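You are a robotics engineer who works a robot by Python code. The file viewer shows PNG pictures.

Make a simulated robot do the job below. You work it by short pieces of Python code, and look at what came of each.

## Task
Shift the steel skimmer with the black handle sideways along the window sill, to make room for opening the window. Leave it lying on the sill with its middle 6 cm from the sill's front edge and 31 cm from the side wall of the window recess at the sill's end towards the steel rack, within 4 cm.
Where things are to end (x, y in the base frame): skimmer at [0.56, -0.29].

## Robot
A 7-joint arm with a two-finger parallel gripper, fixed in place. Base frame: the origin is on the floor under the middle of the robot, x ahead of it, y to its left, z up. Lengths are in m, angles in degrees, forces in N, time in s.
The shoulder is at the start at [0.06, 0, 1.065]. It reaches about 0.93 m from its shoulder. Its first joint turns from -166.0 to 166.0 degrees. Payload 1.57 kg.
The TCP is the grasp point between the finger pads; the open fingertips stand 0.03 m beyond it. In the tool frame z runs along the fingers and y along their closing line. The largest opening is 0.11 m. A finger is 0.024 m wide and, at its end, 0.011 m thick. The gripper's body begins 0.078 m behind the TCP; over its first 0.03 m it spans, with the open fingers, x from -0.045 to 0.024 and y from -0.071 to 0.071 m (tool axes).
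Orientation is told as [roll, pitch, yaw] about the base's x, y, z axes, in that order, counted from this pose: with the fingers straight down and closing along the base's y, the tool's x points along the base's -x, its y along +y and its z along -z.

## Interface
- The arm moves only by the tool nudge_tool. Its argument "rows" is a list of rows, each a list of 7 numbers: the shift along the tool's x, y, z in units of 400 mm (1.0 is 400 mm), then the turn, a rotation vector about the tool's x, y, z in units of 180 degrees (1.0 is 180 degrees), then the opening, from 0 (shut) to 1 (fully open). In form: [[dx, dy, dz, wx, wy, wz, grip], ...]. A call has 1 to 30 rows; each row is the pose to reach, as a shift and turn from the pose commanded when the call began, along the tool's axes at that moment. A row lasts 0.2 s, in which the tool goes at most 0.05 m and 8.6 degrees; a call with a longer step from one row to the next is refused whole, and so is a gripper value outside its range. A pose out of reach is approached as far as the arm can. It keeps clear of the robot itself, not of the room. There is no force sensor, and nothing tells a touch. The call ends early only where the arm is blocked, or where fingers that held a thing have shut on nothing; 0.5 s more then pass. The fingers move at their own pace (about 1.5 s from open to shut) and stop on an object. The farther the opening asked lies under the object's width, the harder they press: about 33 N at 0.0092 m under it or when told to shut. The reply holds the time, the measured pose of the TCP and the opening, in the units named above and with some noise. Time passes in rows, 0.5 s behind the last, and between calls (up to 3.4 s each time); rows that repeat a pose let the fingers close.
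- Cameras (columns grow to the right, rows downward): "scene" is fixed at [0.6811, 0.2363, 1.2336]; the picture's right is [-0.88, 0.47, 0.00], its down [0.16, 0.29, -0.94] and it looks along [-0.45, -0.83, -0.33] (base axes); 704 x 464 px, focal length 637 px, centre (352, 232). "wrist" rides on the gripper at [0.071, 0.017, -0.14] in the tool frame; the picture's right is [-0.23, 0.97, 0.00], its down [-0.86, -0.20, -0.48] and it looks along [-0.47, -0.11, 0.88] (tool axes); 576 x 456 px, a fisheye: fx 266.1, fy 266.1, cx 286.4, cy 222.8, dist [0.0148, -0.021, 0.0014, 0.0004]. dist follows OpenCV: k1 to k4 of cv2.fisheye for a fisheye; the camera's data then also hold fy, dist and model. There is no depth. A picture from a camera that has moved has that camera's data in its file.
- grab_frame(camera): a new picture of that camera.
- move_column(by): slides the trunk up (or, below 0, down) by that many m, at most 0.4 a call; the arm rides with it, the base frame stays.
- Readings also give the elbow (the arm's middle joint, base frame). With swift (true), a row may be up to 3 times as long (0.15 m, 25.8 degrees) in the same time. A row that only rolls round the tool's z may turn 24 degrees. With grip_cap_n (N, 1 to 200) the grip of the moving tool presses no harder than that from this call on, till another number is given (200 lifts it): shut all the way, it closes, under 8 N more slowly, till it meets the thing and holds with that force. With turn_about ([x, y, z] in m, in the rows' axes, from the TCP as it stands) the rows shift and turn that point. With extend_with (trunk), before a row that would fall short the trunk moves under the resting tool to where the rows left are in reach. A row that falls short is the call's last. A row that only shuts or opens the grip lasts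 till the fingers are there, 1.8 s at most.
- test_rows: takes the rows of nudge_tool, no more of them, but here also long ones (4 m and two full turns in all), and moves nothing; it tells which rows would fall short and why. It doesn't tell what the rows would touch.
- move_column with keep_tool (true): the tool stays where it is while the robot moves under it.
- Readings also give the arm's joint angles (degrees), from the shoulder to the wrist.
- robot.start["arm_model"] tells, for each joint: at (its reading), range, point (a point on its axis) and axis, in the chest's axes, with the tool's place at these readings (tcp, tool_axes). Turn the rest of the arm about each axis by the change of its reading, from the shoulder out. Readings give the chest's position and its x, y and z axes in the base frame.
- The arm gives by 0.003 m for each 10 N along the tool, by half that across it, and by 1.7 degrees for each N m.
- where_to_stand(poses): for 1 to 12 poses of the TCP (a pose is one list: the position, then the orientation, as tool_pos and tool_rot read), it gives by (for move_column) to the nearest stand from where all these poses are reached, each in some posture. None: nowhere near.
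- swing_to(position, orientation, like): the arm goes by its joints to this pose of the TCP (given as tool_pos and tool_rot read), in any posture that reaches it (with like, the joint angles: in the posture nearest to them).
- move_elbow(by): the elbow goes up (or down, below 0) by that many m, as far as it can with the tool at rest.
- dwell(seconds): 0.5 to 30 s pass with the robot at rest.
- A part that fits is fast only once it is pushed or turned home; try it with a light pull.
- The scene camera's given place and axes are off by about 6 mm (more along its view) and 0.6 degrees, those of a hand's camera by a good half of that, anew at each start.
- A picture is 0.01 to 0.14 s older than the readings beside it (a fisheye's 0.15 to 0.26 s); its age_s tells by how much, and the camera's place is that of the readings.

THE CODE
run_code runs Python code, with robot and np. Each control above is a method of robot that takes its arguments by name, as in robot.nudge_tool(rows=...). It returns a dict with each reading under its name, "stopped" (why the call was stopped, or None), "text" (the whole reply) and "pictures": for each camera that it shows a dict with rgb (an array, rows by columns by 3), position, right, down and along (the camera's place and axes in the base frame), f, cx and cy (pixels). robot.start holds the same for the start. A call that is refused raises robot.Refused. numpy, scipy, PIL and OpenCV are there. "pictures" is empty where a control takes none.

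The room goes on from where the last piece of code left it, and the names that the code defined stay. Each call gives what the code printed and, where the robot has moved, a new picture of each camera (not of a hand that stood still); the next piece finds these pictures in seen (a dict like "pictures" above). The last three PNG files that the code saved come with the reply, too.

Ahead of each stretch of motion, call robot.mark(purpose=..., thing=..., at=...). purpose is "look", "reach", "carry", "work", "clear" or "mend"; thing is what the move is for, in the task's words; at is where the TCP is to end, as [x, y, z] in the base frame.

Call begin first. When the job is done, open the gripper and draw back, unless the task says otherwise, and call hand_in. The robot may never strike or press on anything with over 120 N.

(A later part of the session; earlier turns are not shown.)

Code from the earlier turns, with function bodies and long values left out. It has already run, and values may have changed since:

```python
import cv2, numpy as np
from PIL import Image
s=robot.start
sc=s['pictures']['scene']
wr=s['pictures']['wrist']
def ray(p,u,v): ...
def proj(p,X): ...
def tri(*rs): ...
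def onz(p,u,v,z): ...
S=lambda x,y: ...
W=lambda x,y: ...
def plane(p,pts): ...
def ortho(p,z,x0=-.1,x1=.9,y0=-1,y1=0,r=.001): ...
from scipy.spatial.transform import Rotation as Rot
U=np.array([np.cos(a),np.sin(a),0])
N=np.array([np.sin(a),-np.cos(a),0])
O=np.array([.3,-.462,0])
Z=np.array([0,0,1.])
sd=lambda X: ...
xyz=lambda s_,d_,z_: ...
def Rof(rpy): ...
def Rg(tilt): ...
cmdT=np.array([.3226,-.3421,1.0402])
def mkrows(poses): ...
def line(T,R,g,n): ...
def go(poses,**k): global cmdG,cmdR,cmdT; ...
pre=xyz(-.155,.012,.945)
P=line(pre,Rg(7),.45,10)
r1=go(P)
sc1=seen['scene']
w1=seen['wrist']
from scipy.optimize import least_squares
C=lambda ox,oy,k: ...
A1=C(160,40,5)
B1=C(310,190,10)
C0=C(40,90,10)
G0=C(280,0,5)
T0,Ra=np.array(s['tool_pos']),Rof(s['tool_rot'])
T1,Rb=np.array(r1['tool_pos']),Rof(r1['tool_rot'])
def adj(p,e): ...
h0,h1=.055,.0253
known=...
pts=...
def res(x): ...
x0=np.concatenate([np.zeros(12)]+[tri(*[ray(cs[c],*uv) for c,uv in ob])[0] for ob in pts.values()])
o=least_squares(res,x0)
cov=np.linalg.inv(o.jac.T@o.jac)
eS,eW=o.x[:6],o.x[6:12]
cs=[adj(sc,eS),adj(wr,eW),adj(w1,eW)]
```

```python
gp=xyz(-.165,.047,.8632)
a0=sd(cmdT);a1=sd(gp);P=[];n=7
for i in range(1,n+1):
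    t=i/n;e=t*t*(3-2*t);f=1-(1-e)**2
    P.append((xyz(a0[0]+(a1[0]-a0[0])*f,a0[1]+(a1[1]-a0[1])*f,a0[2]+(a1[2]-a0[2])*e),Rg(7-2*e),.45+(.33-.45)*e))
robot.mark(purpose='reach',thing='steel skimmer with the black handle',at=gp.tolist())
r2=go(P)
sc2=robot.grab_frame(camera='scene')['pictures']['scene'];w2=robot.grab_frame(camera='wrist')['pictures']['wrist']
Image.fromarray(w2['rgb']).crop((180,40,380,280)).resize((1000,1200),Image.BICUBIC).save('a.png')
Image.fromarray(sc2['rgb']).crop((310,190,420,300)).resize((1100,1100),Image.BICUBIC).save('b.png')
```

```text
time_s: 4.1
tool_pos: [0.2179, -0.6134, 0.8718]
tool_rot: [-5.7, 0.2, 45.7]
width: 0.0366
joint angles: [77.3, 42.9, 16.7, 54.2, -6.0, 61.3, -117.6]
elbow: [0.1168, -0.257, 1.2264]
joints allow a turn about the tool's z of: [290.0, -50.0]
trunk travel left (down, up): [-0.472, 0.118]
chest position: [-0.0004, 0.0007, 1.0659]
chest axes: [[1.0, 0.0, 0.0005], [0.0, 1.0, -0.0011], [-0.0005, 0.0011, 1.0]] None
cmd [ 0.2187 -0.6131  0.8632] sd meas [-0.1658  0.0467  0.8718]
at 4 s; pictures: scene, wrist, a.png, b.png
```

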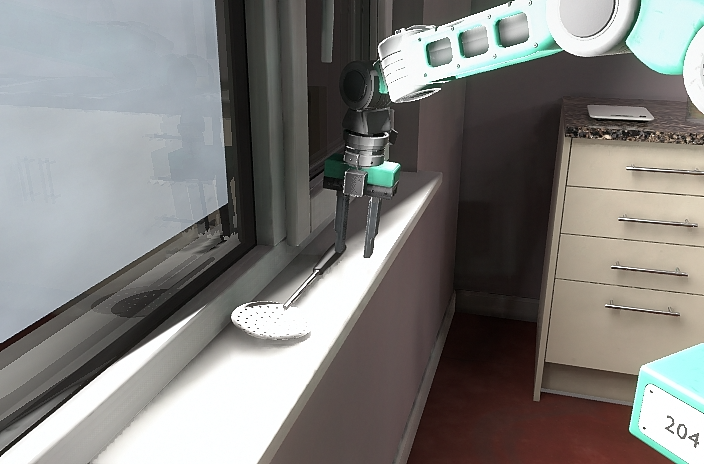

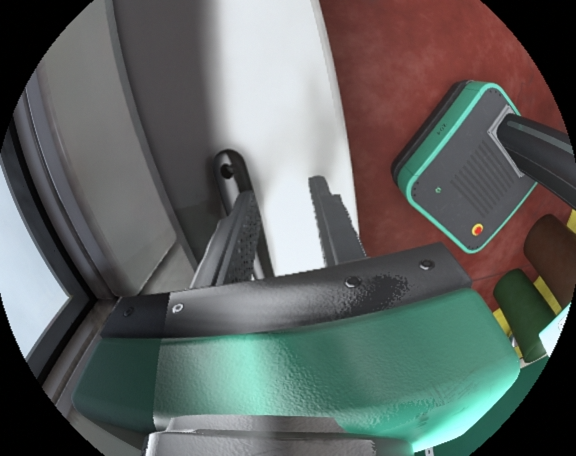

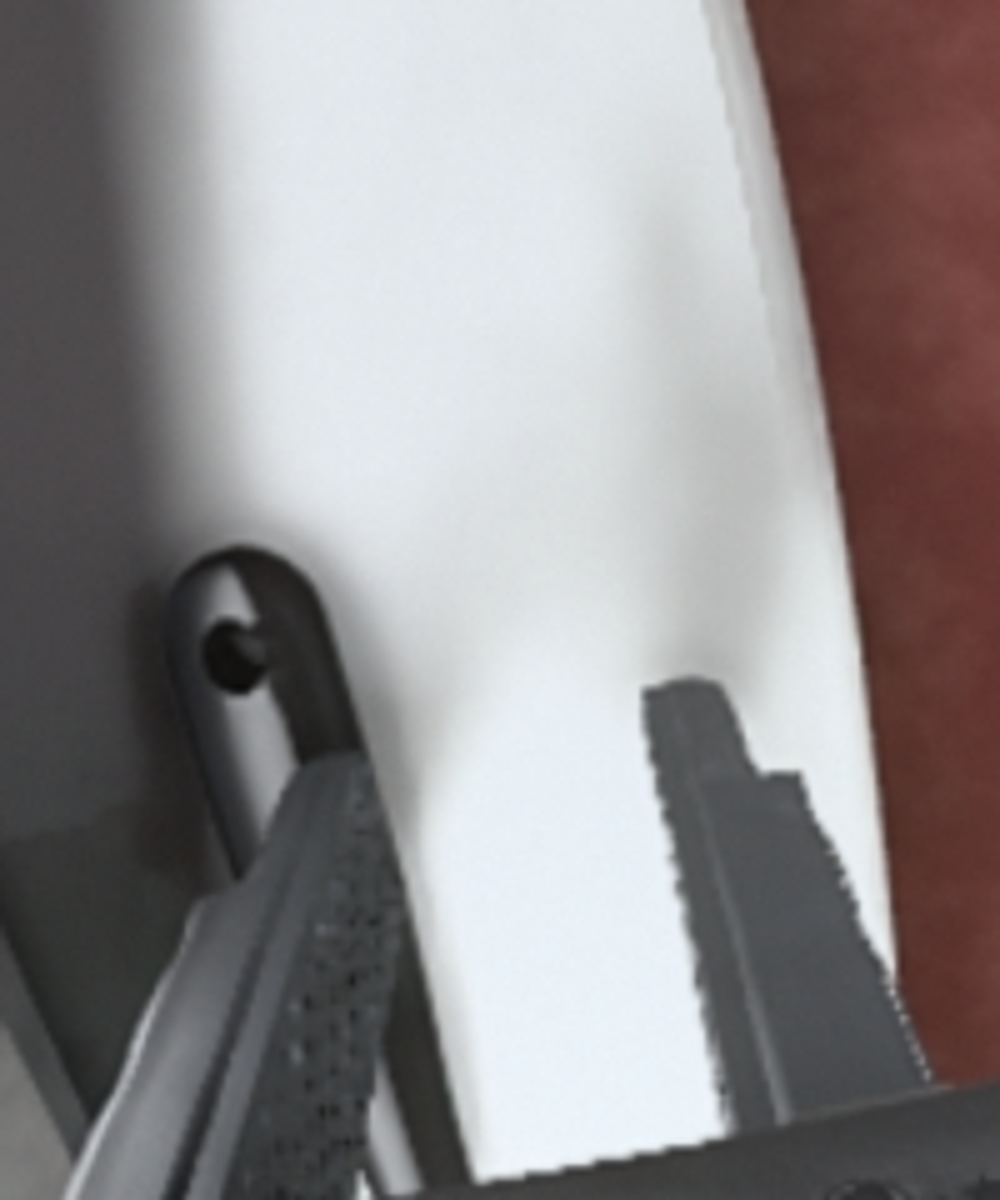

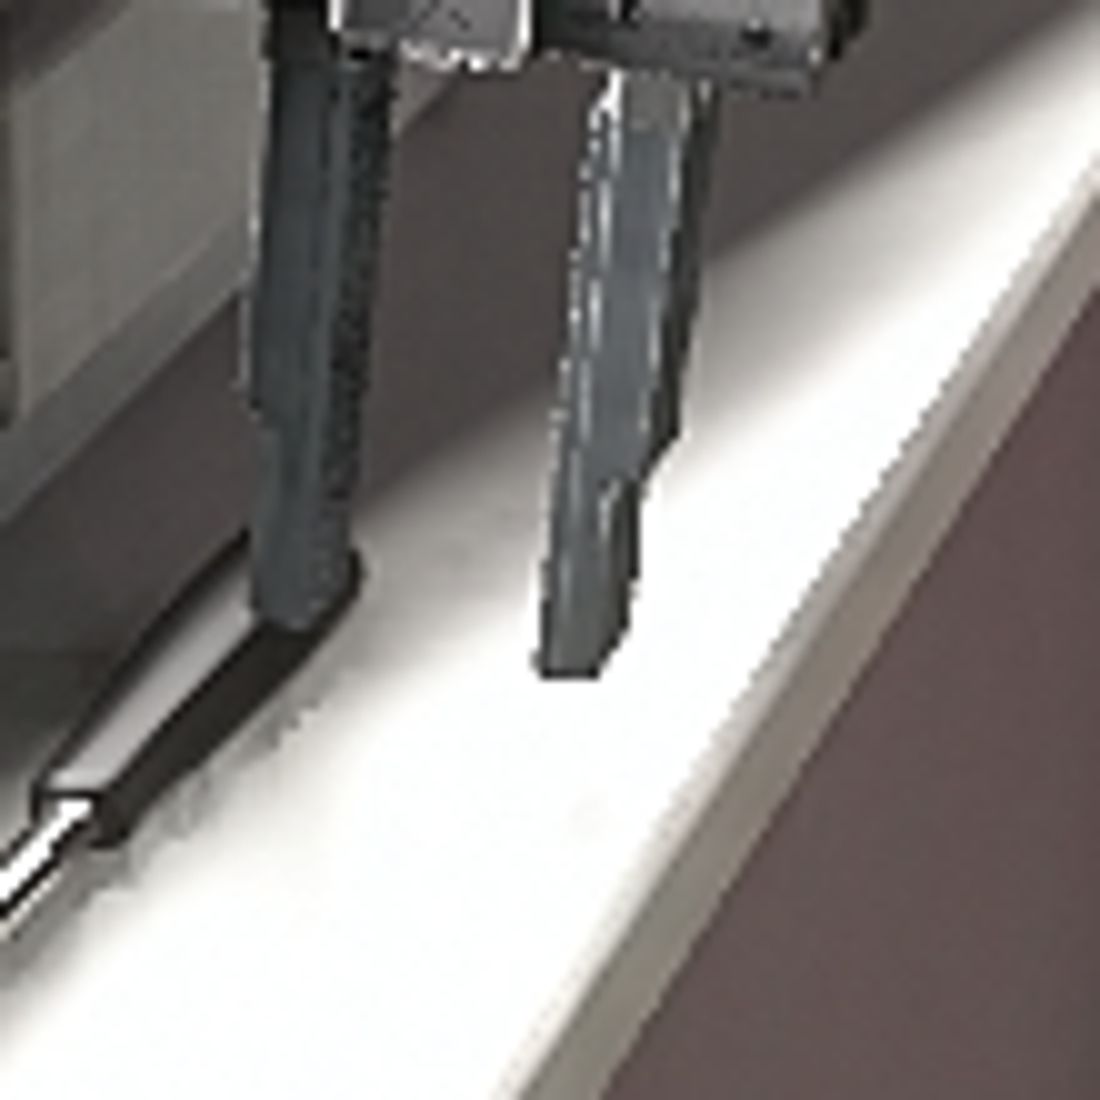

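```python
A2=C(180,40,5);cS=adj(sc2,eS);cW=adj(w2,eW)
print('hole',sd(onz(cW,*A2(238,655),.8436)))
print('junc',sd(onz(cS,*B1(70,790),.8393)))
T2,Rc=np.array(r2['tool_pos']),Rof(r2['tool_rot'])
print('finger',sd(T2+Rc@[0,-.0183,.03]),sd(T2+Rc@[0,-.0293,.03]))
def ortho2(p,z,s0=-.3,s1=.2,d0=-.03,d1=.17,r=.0004):
    ss,ds=np.meshgrid(np.arange(s0,s1,r),np.arange(d0,d1,r))
    uv=proj(p,O+ss[...,None]*U+ds[...,None]*N+z*Z).astype(np.float32)
    im=cv2.remap(p['rgb'],uv[...,0],uv[...,1],cv2.INTER_CUBIC)
    for x in np.arange(s0,s1,.05):
        for y in(0,.05,.1,.15): cv2.drawMarker(im,(round((x-s0)/r),round((y-d0)/r)),(0,120,255),0,8)
    return im
Image.fromarray(np.vstack([ortho2(adj(sc,eS),.837),ortho2(cS,.837),ortho2(cW,.837)])).save('a.png')
Image.fromarray(sc2['rgb']).crop((220,220,390,360)).resize((1190,980),Image.BICUBIC).save('b.png')
Image.fromarray(np.vstack([ortho2(adj(wr,eW),.84),ortho2(adj(w1,eW),.837)])).save('c.png')
for px in((332,61),(322,61)):
  o_,d=ray(cS,*px)
  for s_ in(-.12,-.13,-.14):
    t=(s_-(o_-O)@U)/(d@U); print('win handle',sd(o_+t*d))
print('wrist',sd(T2+Rc@[0,0,-.243]),proj(cS,T2+Rc@[0,0,-.243]))
```

```text
hole [-0.1914  0.0818  0.8436]
junc [-0.0862  0.0875  0.8393]
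finger [-0.1659  0.0679  0.8438] [-0.1659  0.0788  0.8449]
win handle [-0.12    0.0709  1.1471]
win handle [-0.13    0.0741  1.1462]
win handle [-0.14    0.0772  1.1453]
win handle [-0.12    0.0859  1.1467]
win handle [-0.13    0.0892  1.1458]
win handle [-0.14    0.0925  1.1448]
wrist [-0.1649  0.0226  1.1136] [372.4571  82.6606]
at 4 s; pictures: a.png, b.png, c.png
```

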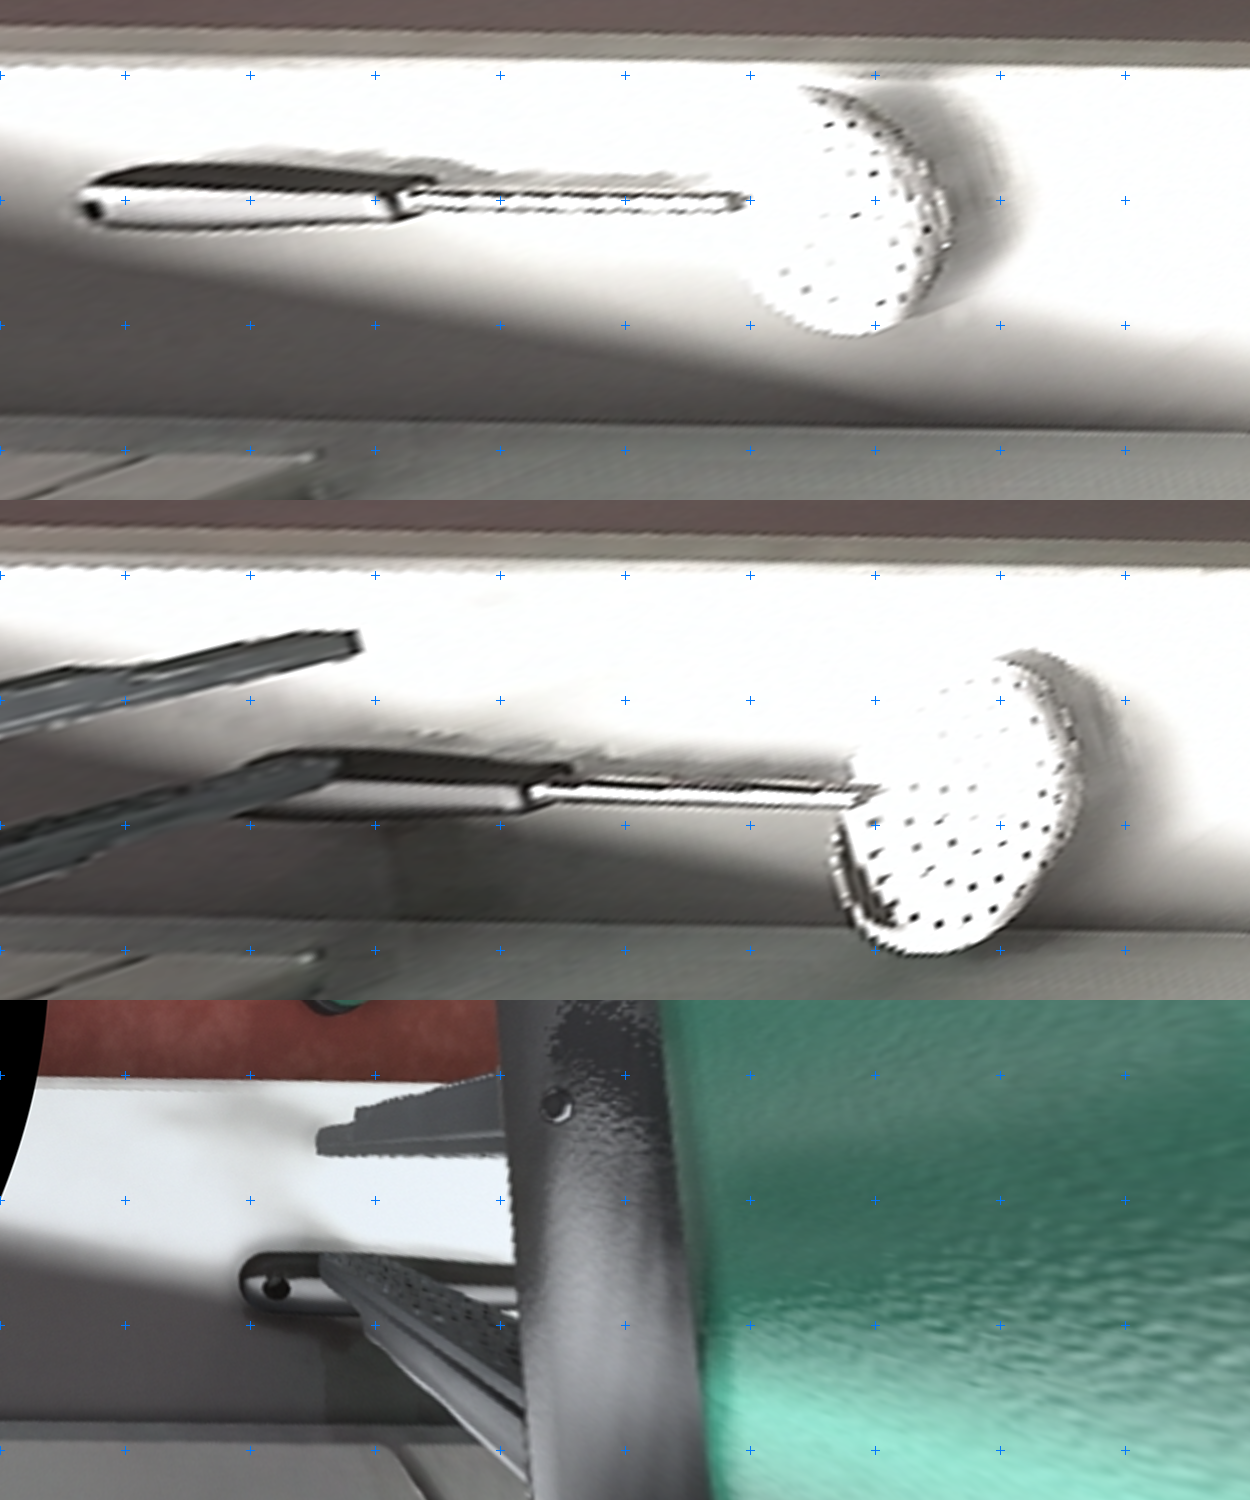

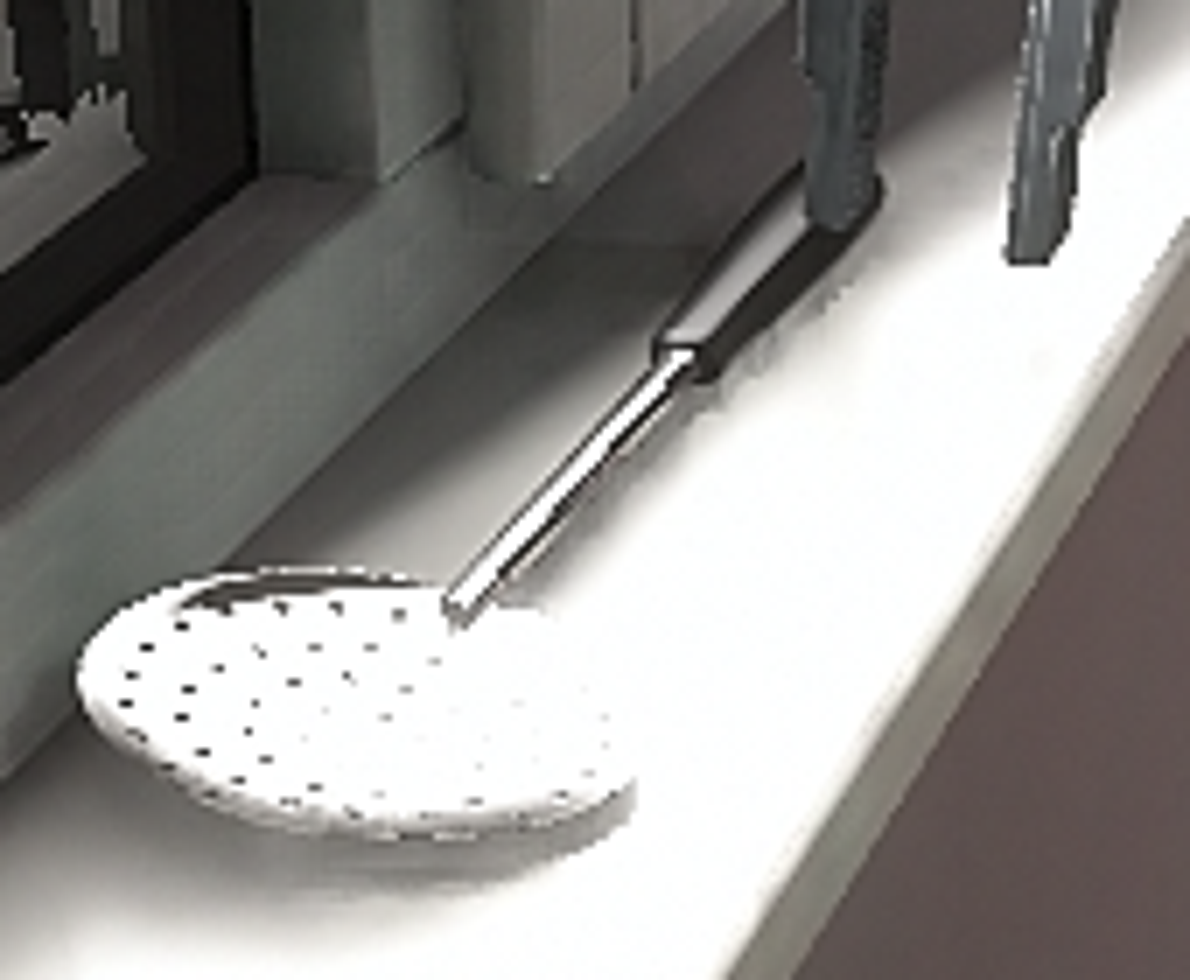

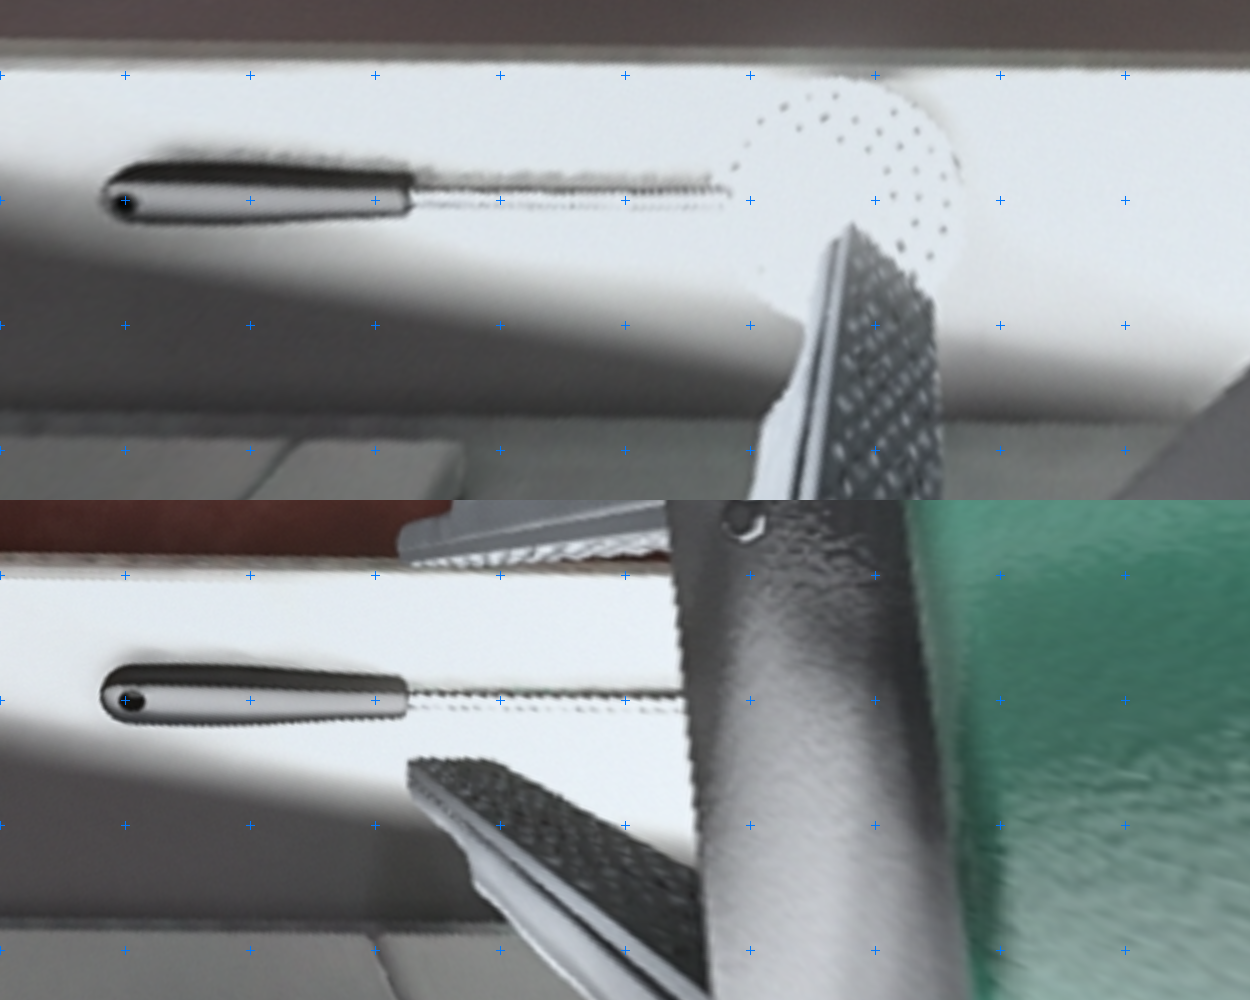

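```python
def Rg2(tilt,pitch=0,yaw=0):
    # pitch>0 leans the hand toward +s
    return Rot.from_rotvec(Z*np.radians(yaw)).as_matrix()@Rot.from_rotvec(np.cross(Z,U)*np.radians(pitch)).as_matrix()@Rg(tilt)
boxes={'sash':([-.8,.123,.865],[-.1,.2,2]),'mull':([-.1,.145,.8],[-.065,.2,2]),'rail':([-.8,.142,.8],[.6,.2,.878]),'whandle':([-.142,.071,1.146],[-.118,.123,1.3])}
def boxpts(lo,hi,n=5): return np.array(np.meshgrid(*[np.linspace(a,b,n) for a,b in zip(lo,hi)])).reshape(3,-1).T
def clear(T,R,g):
    h=g*.055;p=[boxpts([-.045,-.02,-.13],[0,.02,-.078]),boxpts([-.026,-.057,-.13],[.026,.057,-.078]),boxpts([.05,-.003,-.17],[.095,.037,-.13])]
    for q in(1,-1): p+=[boxpts([-.012,q*h,.005],[.012,q*(h+.011),.03]),boxpts([-.014,q*h,-.078],[.014,q*(h+.016),.005])]
    p=np.vstack(p)@R.T+T; zmin=p[:,2].min()
    wc=T+R@[0,0,-.243]; ax=np.cross(R[:,2],wc-[.06,0,wc[2]]);ax/=np.linalg.norm(ax);b=np.cross(ax,R[:,2])
    p=np.vstack([p,[wc+ax*l+.035*(np.cos(t)*b+np.sin(t)*R[:,2]) for l in np.linspace(-.035,.035,8) for t in np.linspace(0,6.28,30)]])
    q=np.column_stack([(p-O)@U,(p-O)@N,p[:,2]])
    return {k:round(float(np.linalg.norm(np.maximum(0,np.maximum(np.array(lo)-q,q-hi)),axis=1).min()),4) for k,(lo,hi) in boxes.items()},round(zmin,4)
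way=[(-.165,.047,.872,5.8,0,.33),(-.163,.047,.882,6.5,.5,.33),(-.152,.047,.885,7,2,.45),(-.134,.049,.885,7,4,.58),(-.117,.054,.884,6,5.5,.68),(-.108,.058,.882,5,6,.68),(-.105,.060,.881,4.5,6,.68)]
P=[(xyz(*w[:3]),Rg2(w[3],w[4]),w[5]) for w in way]
print('now',clear(T2,Rc,.33))
for p in P+[(xyz(-.105,.061,.8635),Rg2(4,6),.68)]:print(clear(*p))
print(sd(P[-1][0]+P[-1][1]@[0,0,-.243]))
```

```text
now ({'sash': 0.0273, 'mull': 0.0632, 'rail': 0.0608, 'whandle': 0.0138}, np.float64(0.839))
({'sash': 0.0272, 'mull': 0.0628, 'rail': 0.0605, 'whandle': 0.0139}, np.float64(0.8392))
({'sash': 0.0282, 'mull': 0.0619, 'rail': 0.0606, 'whandle': 0.0105}, np.float64(0.8488))
({'sash': 0.0289, 'mull': 0.0559, 'rail': 0.0543, 'whandle': 0.0103}, np.float64(0.8505))
({'sash': 0.0258, 'mull': 0.049, 'rail': 0.0454, 'whandle': 0.0153}, np.float64(0.8492))
({'sash': 0.0154, 'mull': 0.0375, 'rail': 0.0348, 'whandle': 0.0184}, np.float64(0.8481))
({'sash': 0.0114, 'mull': 0.0334, 'rail': 0.0304, 'whandle': 0.017}, np.float64(0.8468))
({'sash': 0.0094, 'mull': 0.0314, 'rail': 0.0284, 'whandle': 0.0141}, np.float64(0.8462))
({'sash': 0.0085, 'mull': 0.0304, 'rail': 0.0274, 'whandle': 0.0217}, np.float64(0.8291))
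[-0.0797  0.0409  1.1219]
at 4 s; pictures: none, as the robot has not moved
```

```python
robot.mark(purpose='mend',thing='steel skimmer with the black handle',at=P[-1][0].tolist())
r3=go(P)
sc3=robot.grab_frame(camera='scene')['pictures']['scene'];w3=robot.grab_frame(camera='wrist')['pictures']['wrist']
cS=adj(sc3,eS);cW=adj(w3,eW)
Image.fromarray(np.vstack([ortho2(cS,.836),ortho2(cW,.836)])).save('a.png')
Image.fromarray(sc3['rgb']).crop((220,30,440,360)).resize((880,1320),Image.BICUBIC).save('b.png')
```

```text
time_s: 5.9
tool_pos: [0.2713, -0.58, 0.8815]
tool_rot: [-4.4, 6.2, 45.8]
width: 0.0747
joint angles: [67.6, 35.3, 19.6, 61.2, 7.1, 57.0, -120.0]
elbow: [0.1502, -0.2212, 1.2518]
joints allow a turn about the tool's z of: [290.0, -50.0]
trunk travel left (down, up): [-0.472, 0.118]
chest position: [0.0007, -0.001, 1.0635]
chest axes: [[1.0, 0.0, -0.0002], [0.0, 1.0, 0.0001], [0.0002, -0.0001, 1.0]] None
cmd [ 0.2698 -0.5791  0.881 ] sd meas [-0.1046  0.0617  0.8815]
at 6 s; pictures: scene, wrist, a.png, b.png
```

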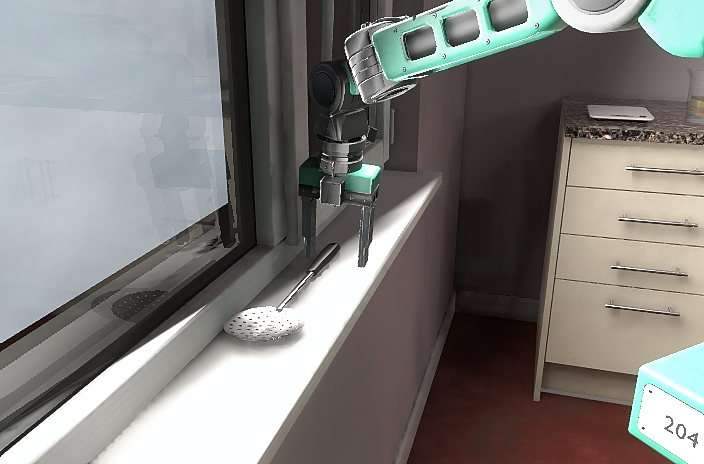

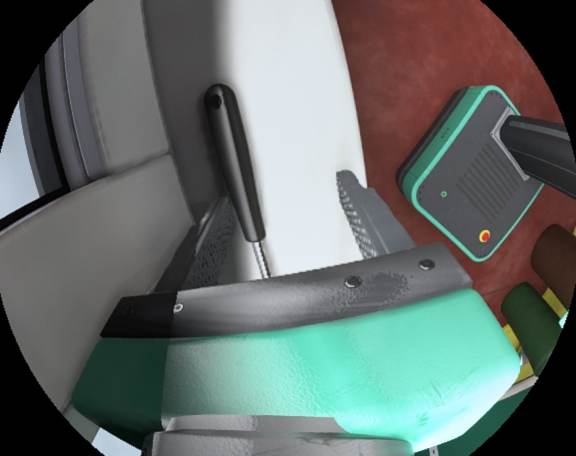

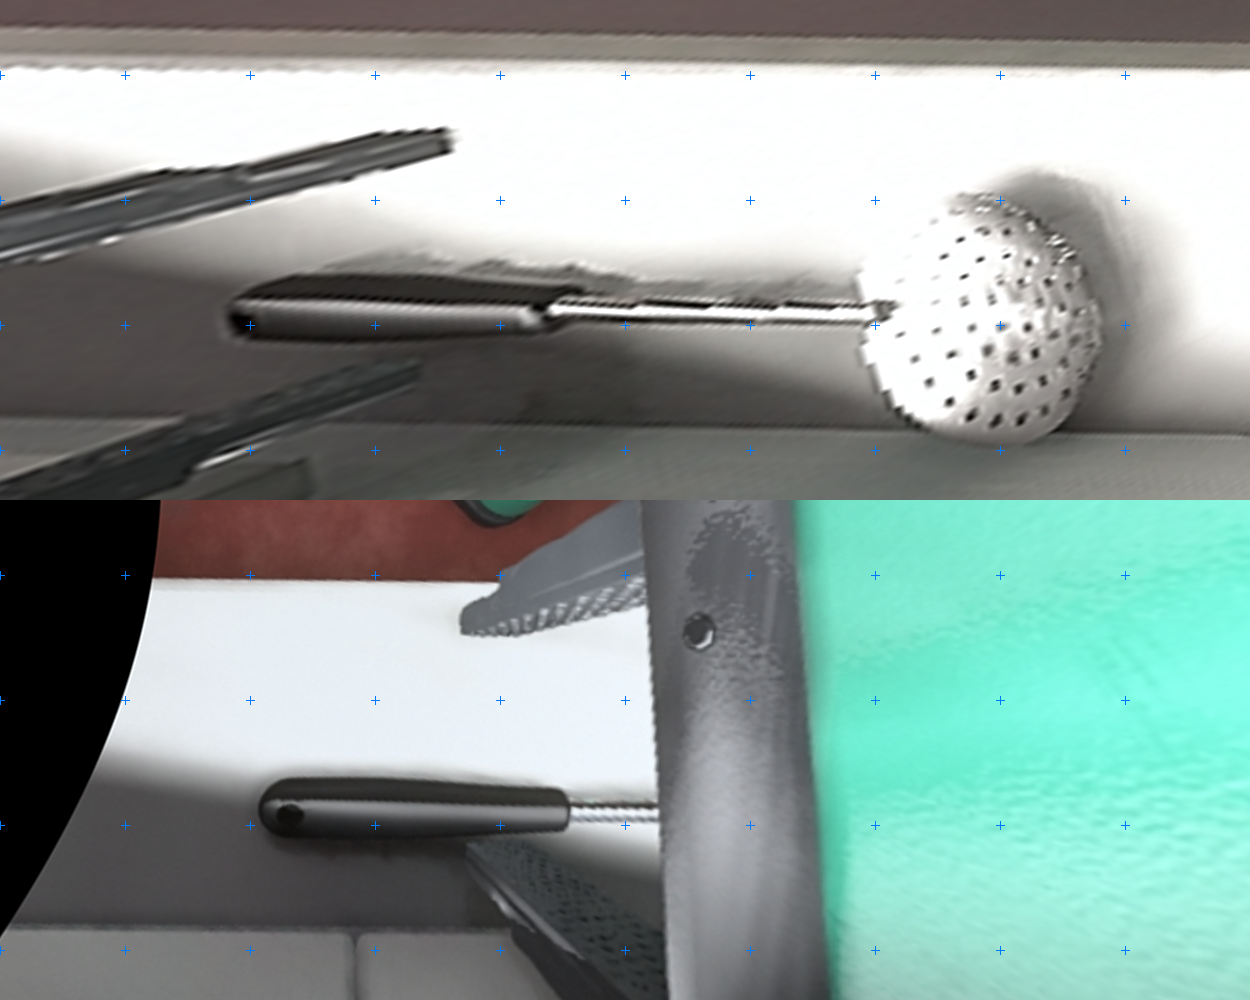

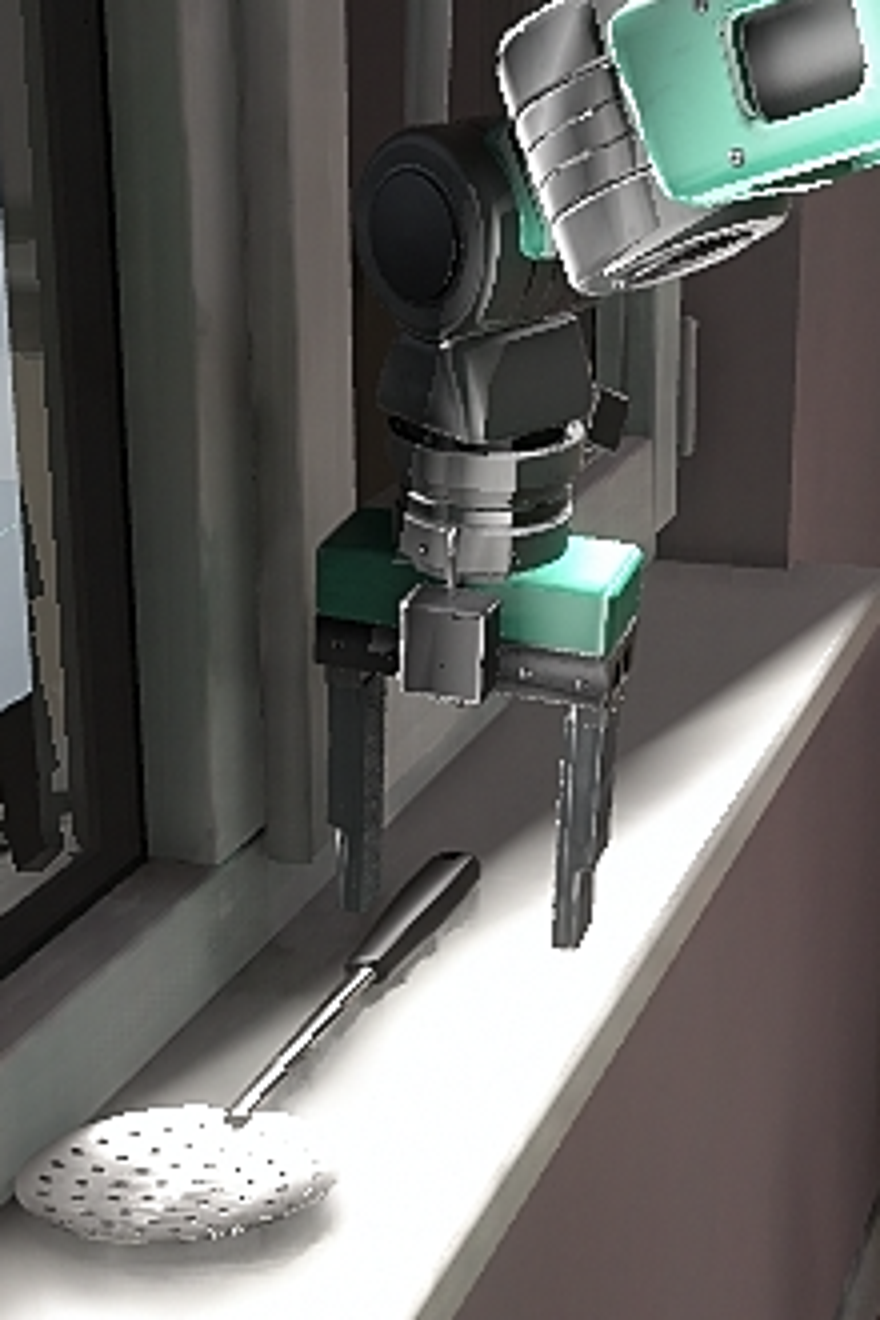

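```python
Image.fromarray(w3['rgb']).crop((150,70,310,290)).resize((960,1320),Image.BICUBIC).point(lambda v:255*(v/255)**.6).save('a.png')
Image.fromarray(sc3['rgb']).crop((270,210,380,320)).resize((1100,1100),Image.BICUBIC).point(lambda v:255*(v/255)**.6).save('b.png')
T3,Rd=np.array(r3['tool_pos']),Rof(r3['tool_rot'])
for x in(.012,-.012):
  for y in(-.0374,.0374):
    X=T3+Rd@[x,y,.03];print(sd(X),(proj(cW,X)-[150,70]+.5)*6,(proj(cS,X)-[270,210]+.5)*10)
```

```text
[-0.1195  0.1013  0.8559] [439.5374 753.8057] [453.5849 404.0864]
[-0.1201  0.0267  0.8502] [1092.6465  608.82  ] [908.6148 486.5499]
[-0.0956  0.1013  0.8533] [504.0327 933.7518] [403.9573 474.1969]
[-0.0962  0.0267  0.8476] [1125.3128  804.6941] [867.8159 559.596 ]
at 6 s; pictures: a.png, b.png
```

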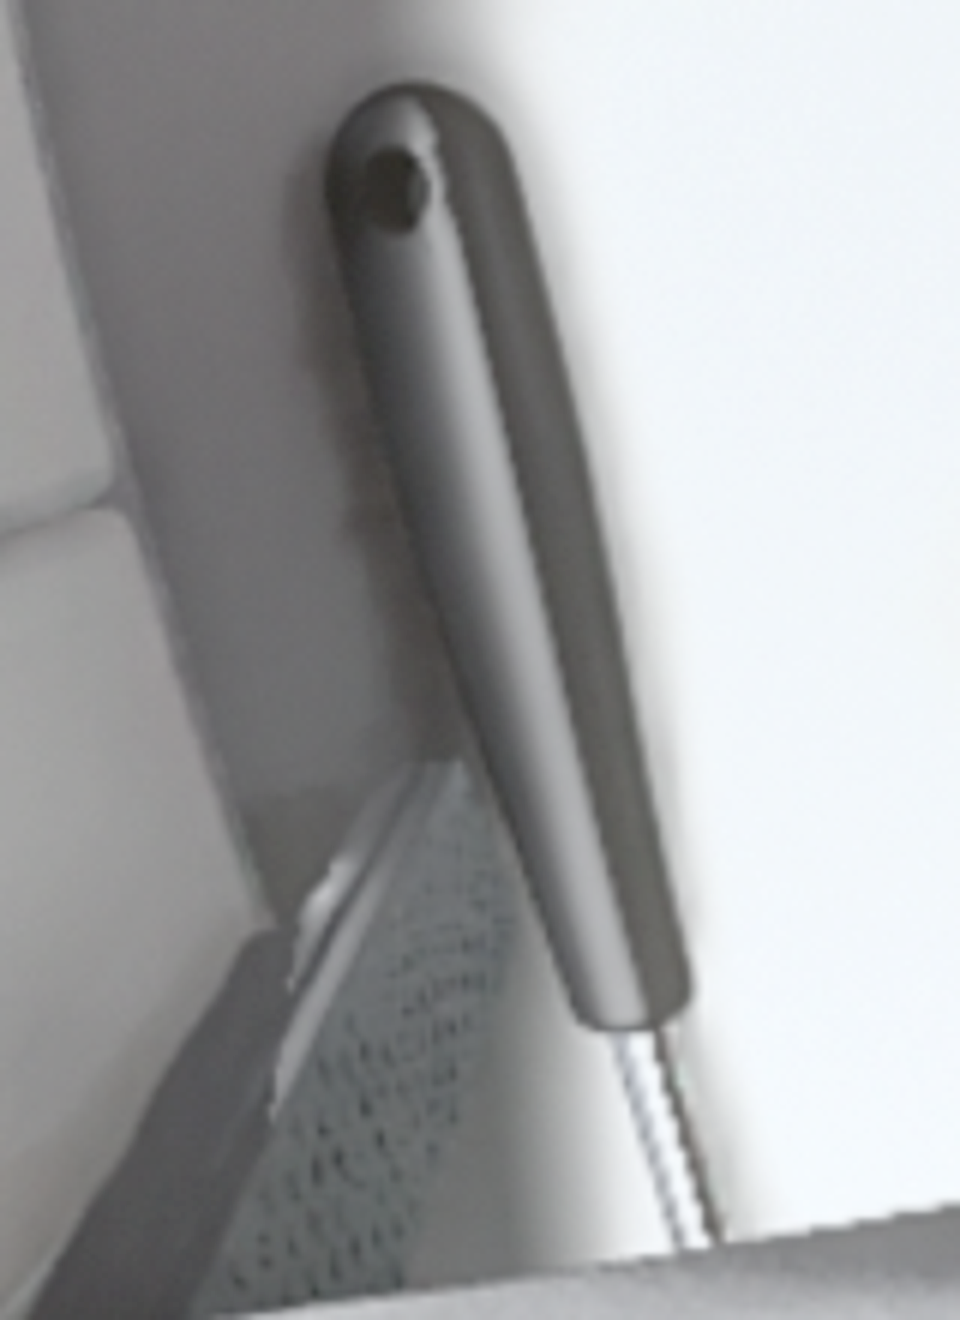

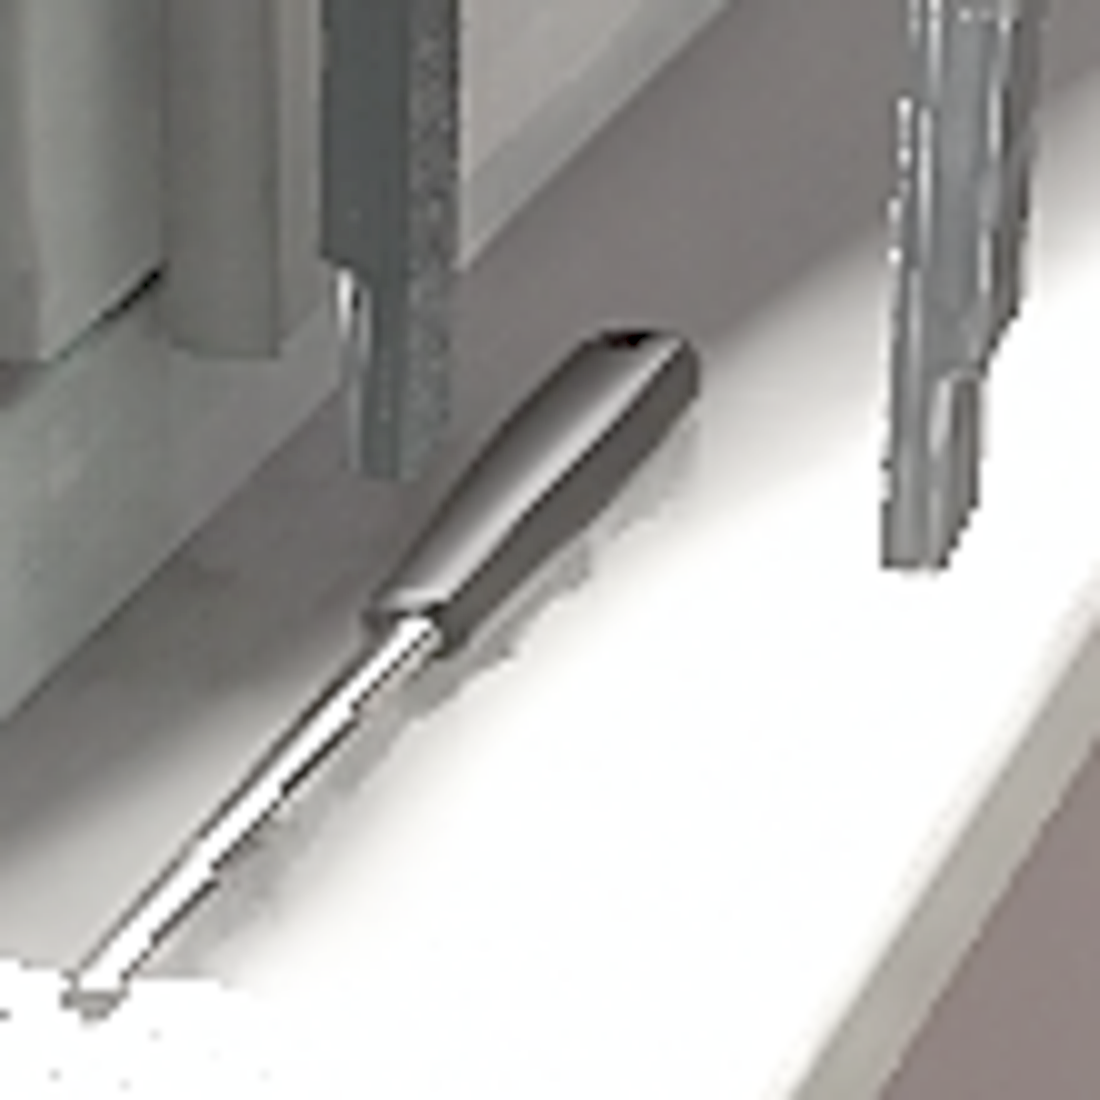

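```python
A3=C(150,70,6);B3=C(270,210,10)
for n,a_,b in[('hole',(625,338),(392,190)),('junc',(410,612),(618,1028))]:
    X,e=tri(ray(cS,*B3(*a_)),ray(cW,*A3(*b)));print(n,sd(X),e)
for q in[(580,1018),(530,890),(470,740),(694,995),(660,810)]:print(sd(onz(cW,*A3(*q),.8365)))
print('sash',sd(tri(ray(cW,*A3(118,495)),ray(adj(sc,eS),*S(352,365)),ray(adj(w1,eW),*A1(103,765)))[0]))
way=[(-.101,.061,.8805,4.3,6,.68),(-.093,.064,.879,4,5.5,.68),(-.088,.066,.875,4,5,.68),(-.087,.066,.869,4,5,.68),(-.087,.066,.8645,4,5,.68),(-.087,.066,.863,4,5,.68)]
P=[(xyz(*w[:3]),Rg2(w[3],w[4]),w[5]) for w in way]
for p in P:print(clear(p[0]+T3-cmdT,*p[1:]),sd(p[0]+T3-cmdT+p[1]@[0,-.0374,.03]))
```

```text
hole [-0.1831  0.0931  0.8445] [np.float64(0.0002077705326296536), np.float64(0.00020777053262975622)]
junc [-0.0751  0.0944  0.8399] [np.float64(0.0010690316005230525), np.float64(0.0010690316005230285)]
[-0.0755  0.1015  0.8365]
[-0.0946  0.1029  0.8365]
[-0.1157  0.1049  0.8365]
[-0.0763  0.0853  0.8365]
[-0.102   0.0831  0.8365]
sash [-0.1595  0.1232  0.8683]
({'sash': 0.0067, 'mull': 0.0287, 'rail': 0.0257, 'whandle': 0.0132}, np.float64(0.8464)) [-0.1034  0.1022  0.854 ]
({'sash': 0.0037, 'mull': 0.0257, 'rail': 0.0227, 'whandle': 0.0111}, np.float64(0.8452)) [-0.0952  0.1051  0.8523]
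({'sash': 0.0017, 'mull': 0.0237, 'rail': 0.0207, 'whandle': 0.0139}, np.float64(0.8413)) [-0.09    0.1071  0.8483]
({'sash': 0.0017, 'mull': 0.0237, 'rail': 0.0207, 'whandle': 0.0177}, np.float64(0.8353)) [-0.089   0.1071  0.8423]
({'sash': 0.0017, 'mull': 0.0237, 'rail': 0.0207, 'whandle': 0.0205}, np.float64(0.8308)) [-0.089   0.1071  0.8378]
({'sash': 0.0023, 'mull': 0.0237, 'rail': 0.0207, 'whandle': 0.0215}, np.float64(0.8293)) [-0.089   0.1071  0.8363]
at 6 s; pictures: none, as the robot has not moved
```

```python
way=[(-.101,.060,.8805,4.4,6,.78),(-.094,.060,.8795,4.2,5.5,.78),(-.088,.0605,.877,4,5,.78),(-.0855,.0605,.873,4,5,.78),(-.0855,.0605,.868,4,5,.78),(-.0855,.0605,.8632,4,5,.78)]
P=[(xyz(*w[:3]),Rg2(w[3],w[4]),w[5]) for w in way]
for p in P:print(clear(p[0]+T3-cmdT,*p[1:]))
robot.mark(purpose='reach',thing='steel skimmer with the black handle',at=P[-1][0].tolist())
r4=go(P)
def look():
    global cS,cW
    a=robot.grab_frame(camera='scene')['pictures']['scene'];b=robot.grab_frame(camera='wrist')['pictures']['wrist']
    cS=adj(a,eS);cW=adj(b,eW)
look()
Image.fromarray(cW['rgb']).crop((150,70,400,290)).resize((1000,880),Image.BICUBIC).point(lambda v:255*(v/255)**.6).save('a.png')
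Image.fromarray(cS['rgb']).crop((270,210,380,320)).resize((1100,1100),Image.BICUBIC).point(lambda v:255*(v/255)**.6).save('b.png')
```

```text
({'sash': 0.0022, 'mull': 0.0242, 'rail': 0.0212, 'whandle': 0.0143}, np.float64(0.8459))
({'sash': 0.0022, 'mull': 0.0242, 'rail': 0.0212, 'whandle': 0.0147}, np.float64(0.8451))
({'sash': 0.0017, 'mull': 0.0237, 'rail': 0.0207, 'whandle': 0.016}, np.float64(0.8429))
({'sash': 0.0019, 'mull': 0.0237, 'rail': 0.0207, 'whandle': 0.0194}, np.float64(0.8389))
({'sash': 0.0019, 'mull': 0.0237, 'rail': 0.0207, 'whandle': 0.0226}, np.float64(0.8339))
({'sash': 0.0021, 'mull': 0.0237, 'rail': 0.0207, 'whandle': 0.0251}, np.float64(0.8291))
time_s: 7.3
tool_pos: [0.285, -0.5646, 0.8649]
tool_rot: [-4.0, 5.1, 45.8]
width: 0.0856
joint angles: [66.4, 35.3, 20.7, 62.4, 5.7, 55.8, -117.2]
elbow: [0.1562, -0.2208, 1.2483]
joints allow a turn about the tool's z of: [290.0, -50.0]
trunk travel left (down, up): [-0.472, 0.118]
chest position: [0.0004, -0.0008, 1.0636]
chest axes: [[1.0, 0.0, 0.0001], [0.0, 1.0, -0.0002], [-0.0001, 0.0002, 1.0]] None
cmd [ 0.2838 -0.5655  0.8632] sd meas [-0.084   0.0608  0.8649]
at 7 s; pictures: scene, wrist, a.png, b.png
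```

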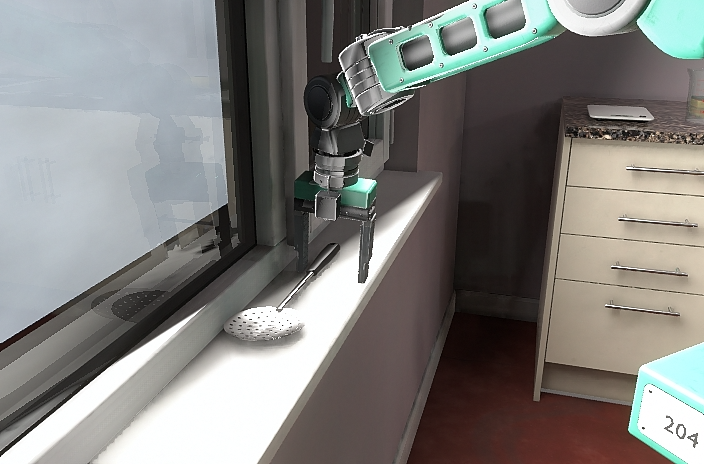

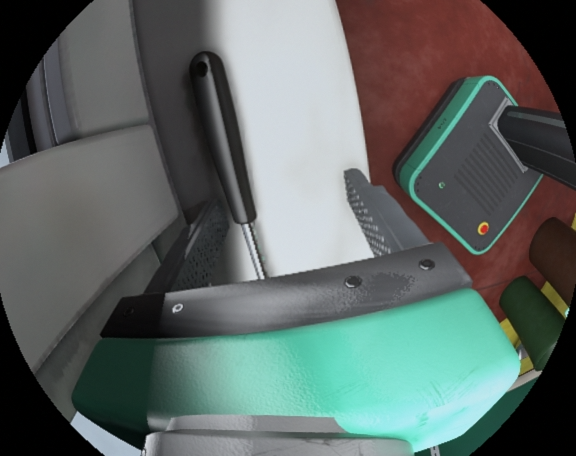

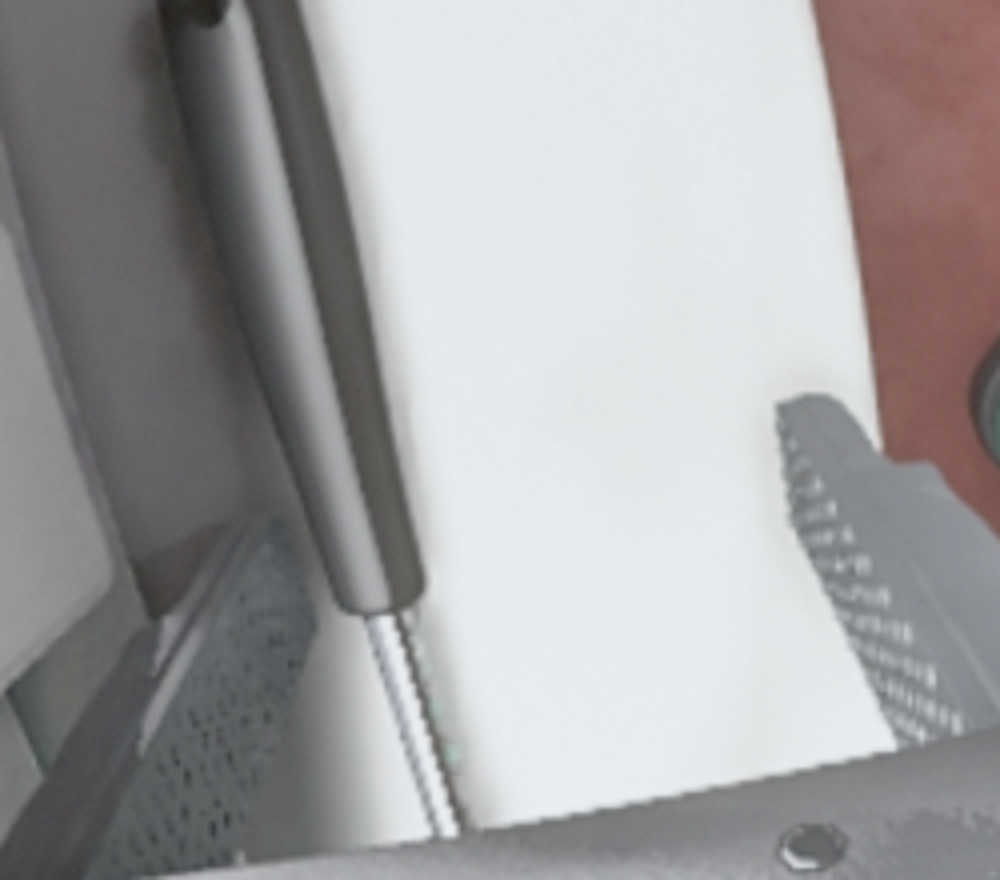

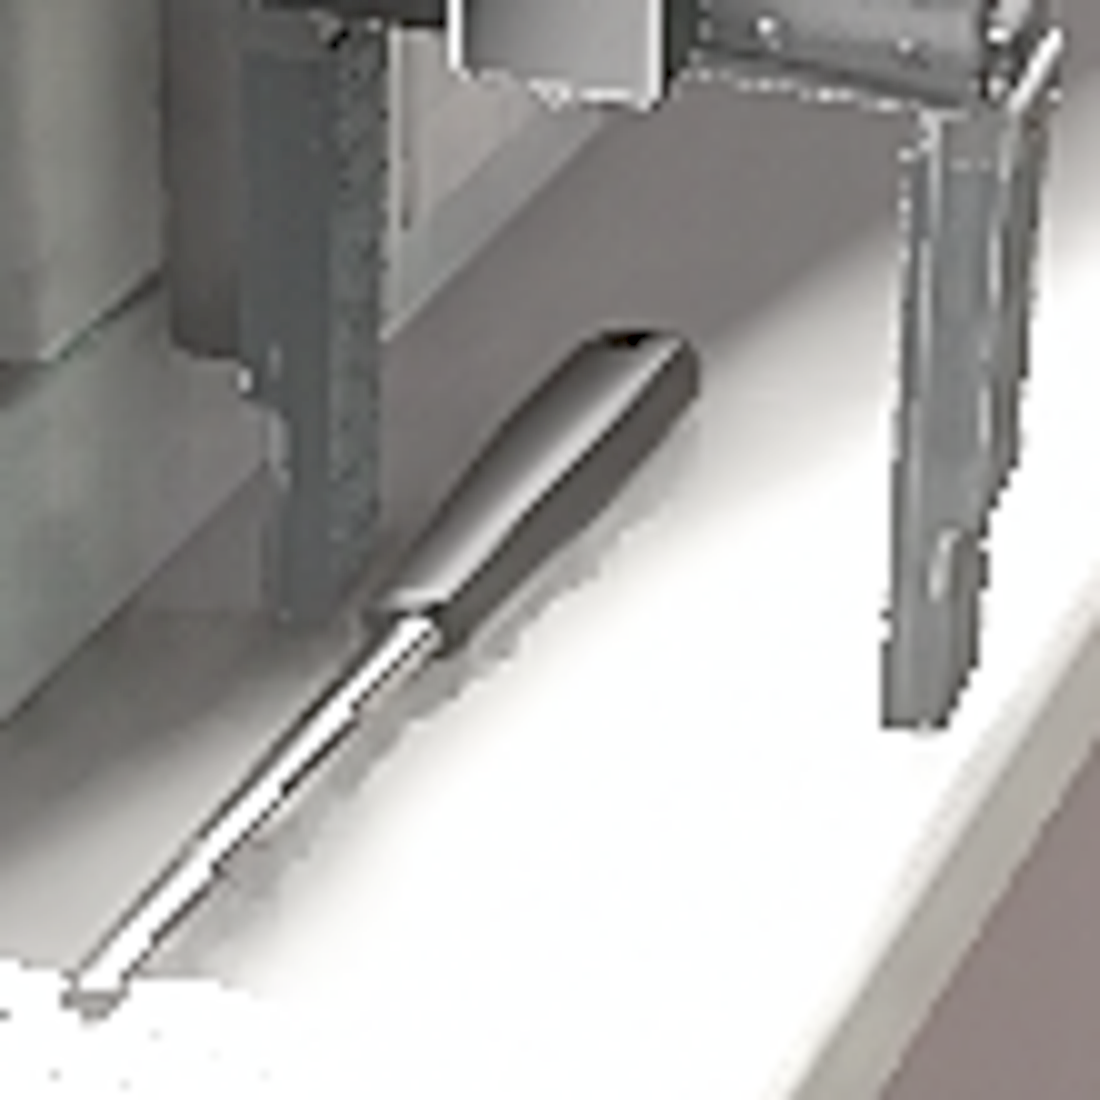

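```python
way=[(-.087,.060,.862,2.5,4.5,.78),(-.088,.0595,.861,1.5,4,.76),(-.088,.0595,.861,1.5,4,0)]
P=[(xyz(*w[:3]),Rg2(w[3],w[4]),w[5]) for w in way]
cl=[clear(p[0]+[.001,0,.001],*p[1:]) for p in P];print(cl)
assert min(c[0]['whandle'] for c in cl)>.008 and min(c[0]['sash'] for c in cl)>.0015
robot.mark(purpose='reach',thing='steel skimmer with the black handle',at=P[-1][0].tolist())
r5=go(P)
look()
Image.fromarray(np.vstack([ortho2(cS,.836),ortho2(cW,.836)])).save('a.png')
Image.fromarray(cS['rgb']).crop((230,210,390,370)).resize((1120,1120),Image.BICUBIC).save('b.png')
```

```text
[({'sash': 0.0043, 'mull': 0.0252, 'rail': 0.0222, 'whandle': 0.021}, np.float64(0.8298)), ({'sash': 0.0054, 'mull': 0.0269, 'rail': 0.0239, 'whandle': 0.0183}, np.float64(0.8299)), ({'sash': 0.0078, 'mull': 0.0298, 'rail': 0.0657, 'whandle': 0.0183}, np.float64(0.831))]
time_s: 9.4
tool_pos: [0.2815, -0.5659, 0.8611]
tool_rot: [-1.3, 3.8, 46.0]
width: 0.019
joint angles: [66.7, 38.9, 19.1, 59.1, 6.3, 60.3, -118.1]
elbow: [0.1594, -0.231, 1.2384]
joints allow a turn about the tool's z of: [290.0, -50.0]
trunk travel left (down, up): [-0.472, 0.118]
chest position: [0.0003, -0.0009, 1.0635]
chest axes: [[1.0, -0.0001, 0.0002], [0.0001, 1.0, -0.0001], [-0.0002, 0.0001, 1.0]] None
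cmd [ 0.2813 -0.5666  0.861 ] sd meas [-0.0874  0.0592  0.8611]
at 9 s; pictures: scene, wrist, a.png, b.png
```

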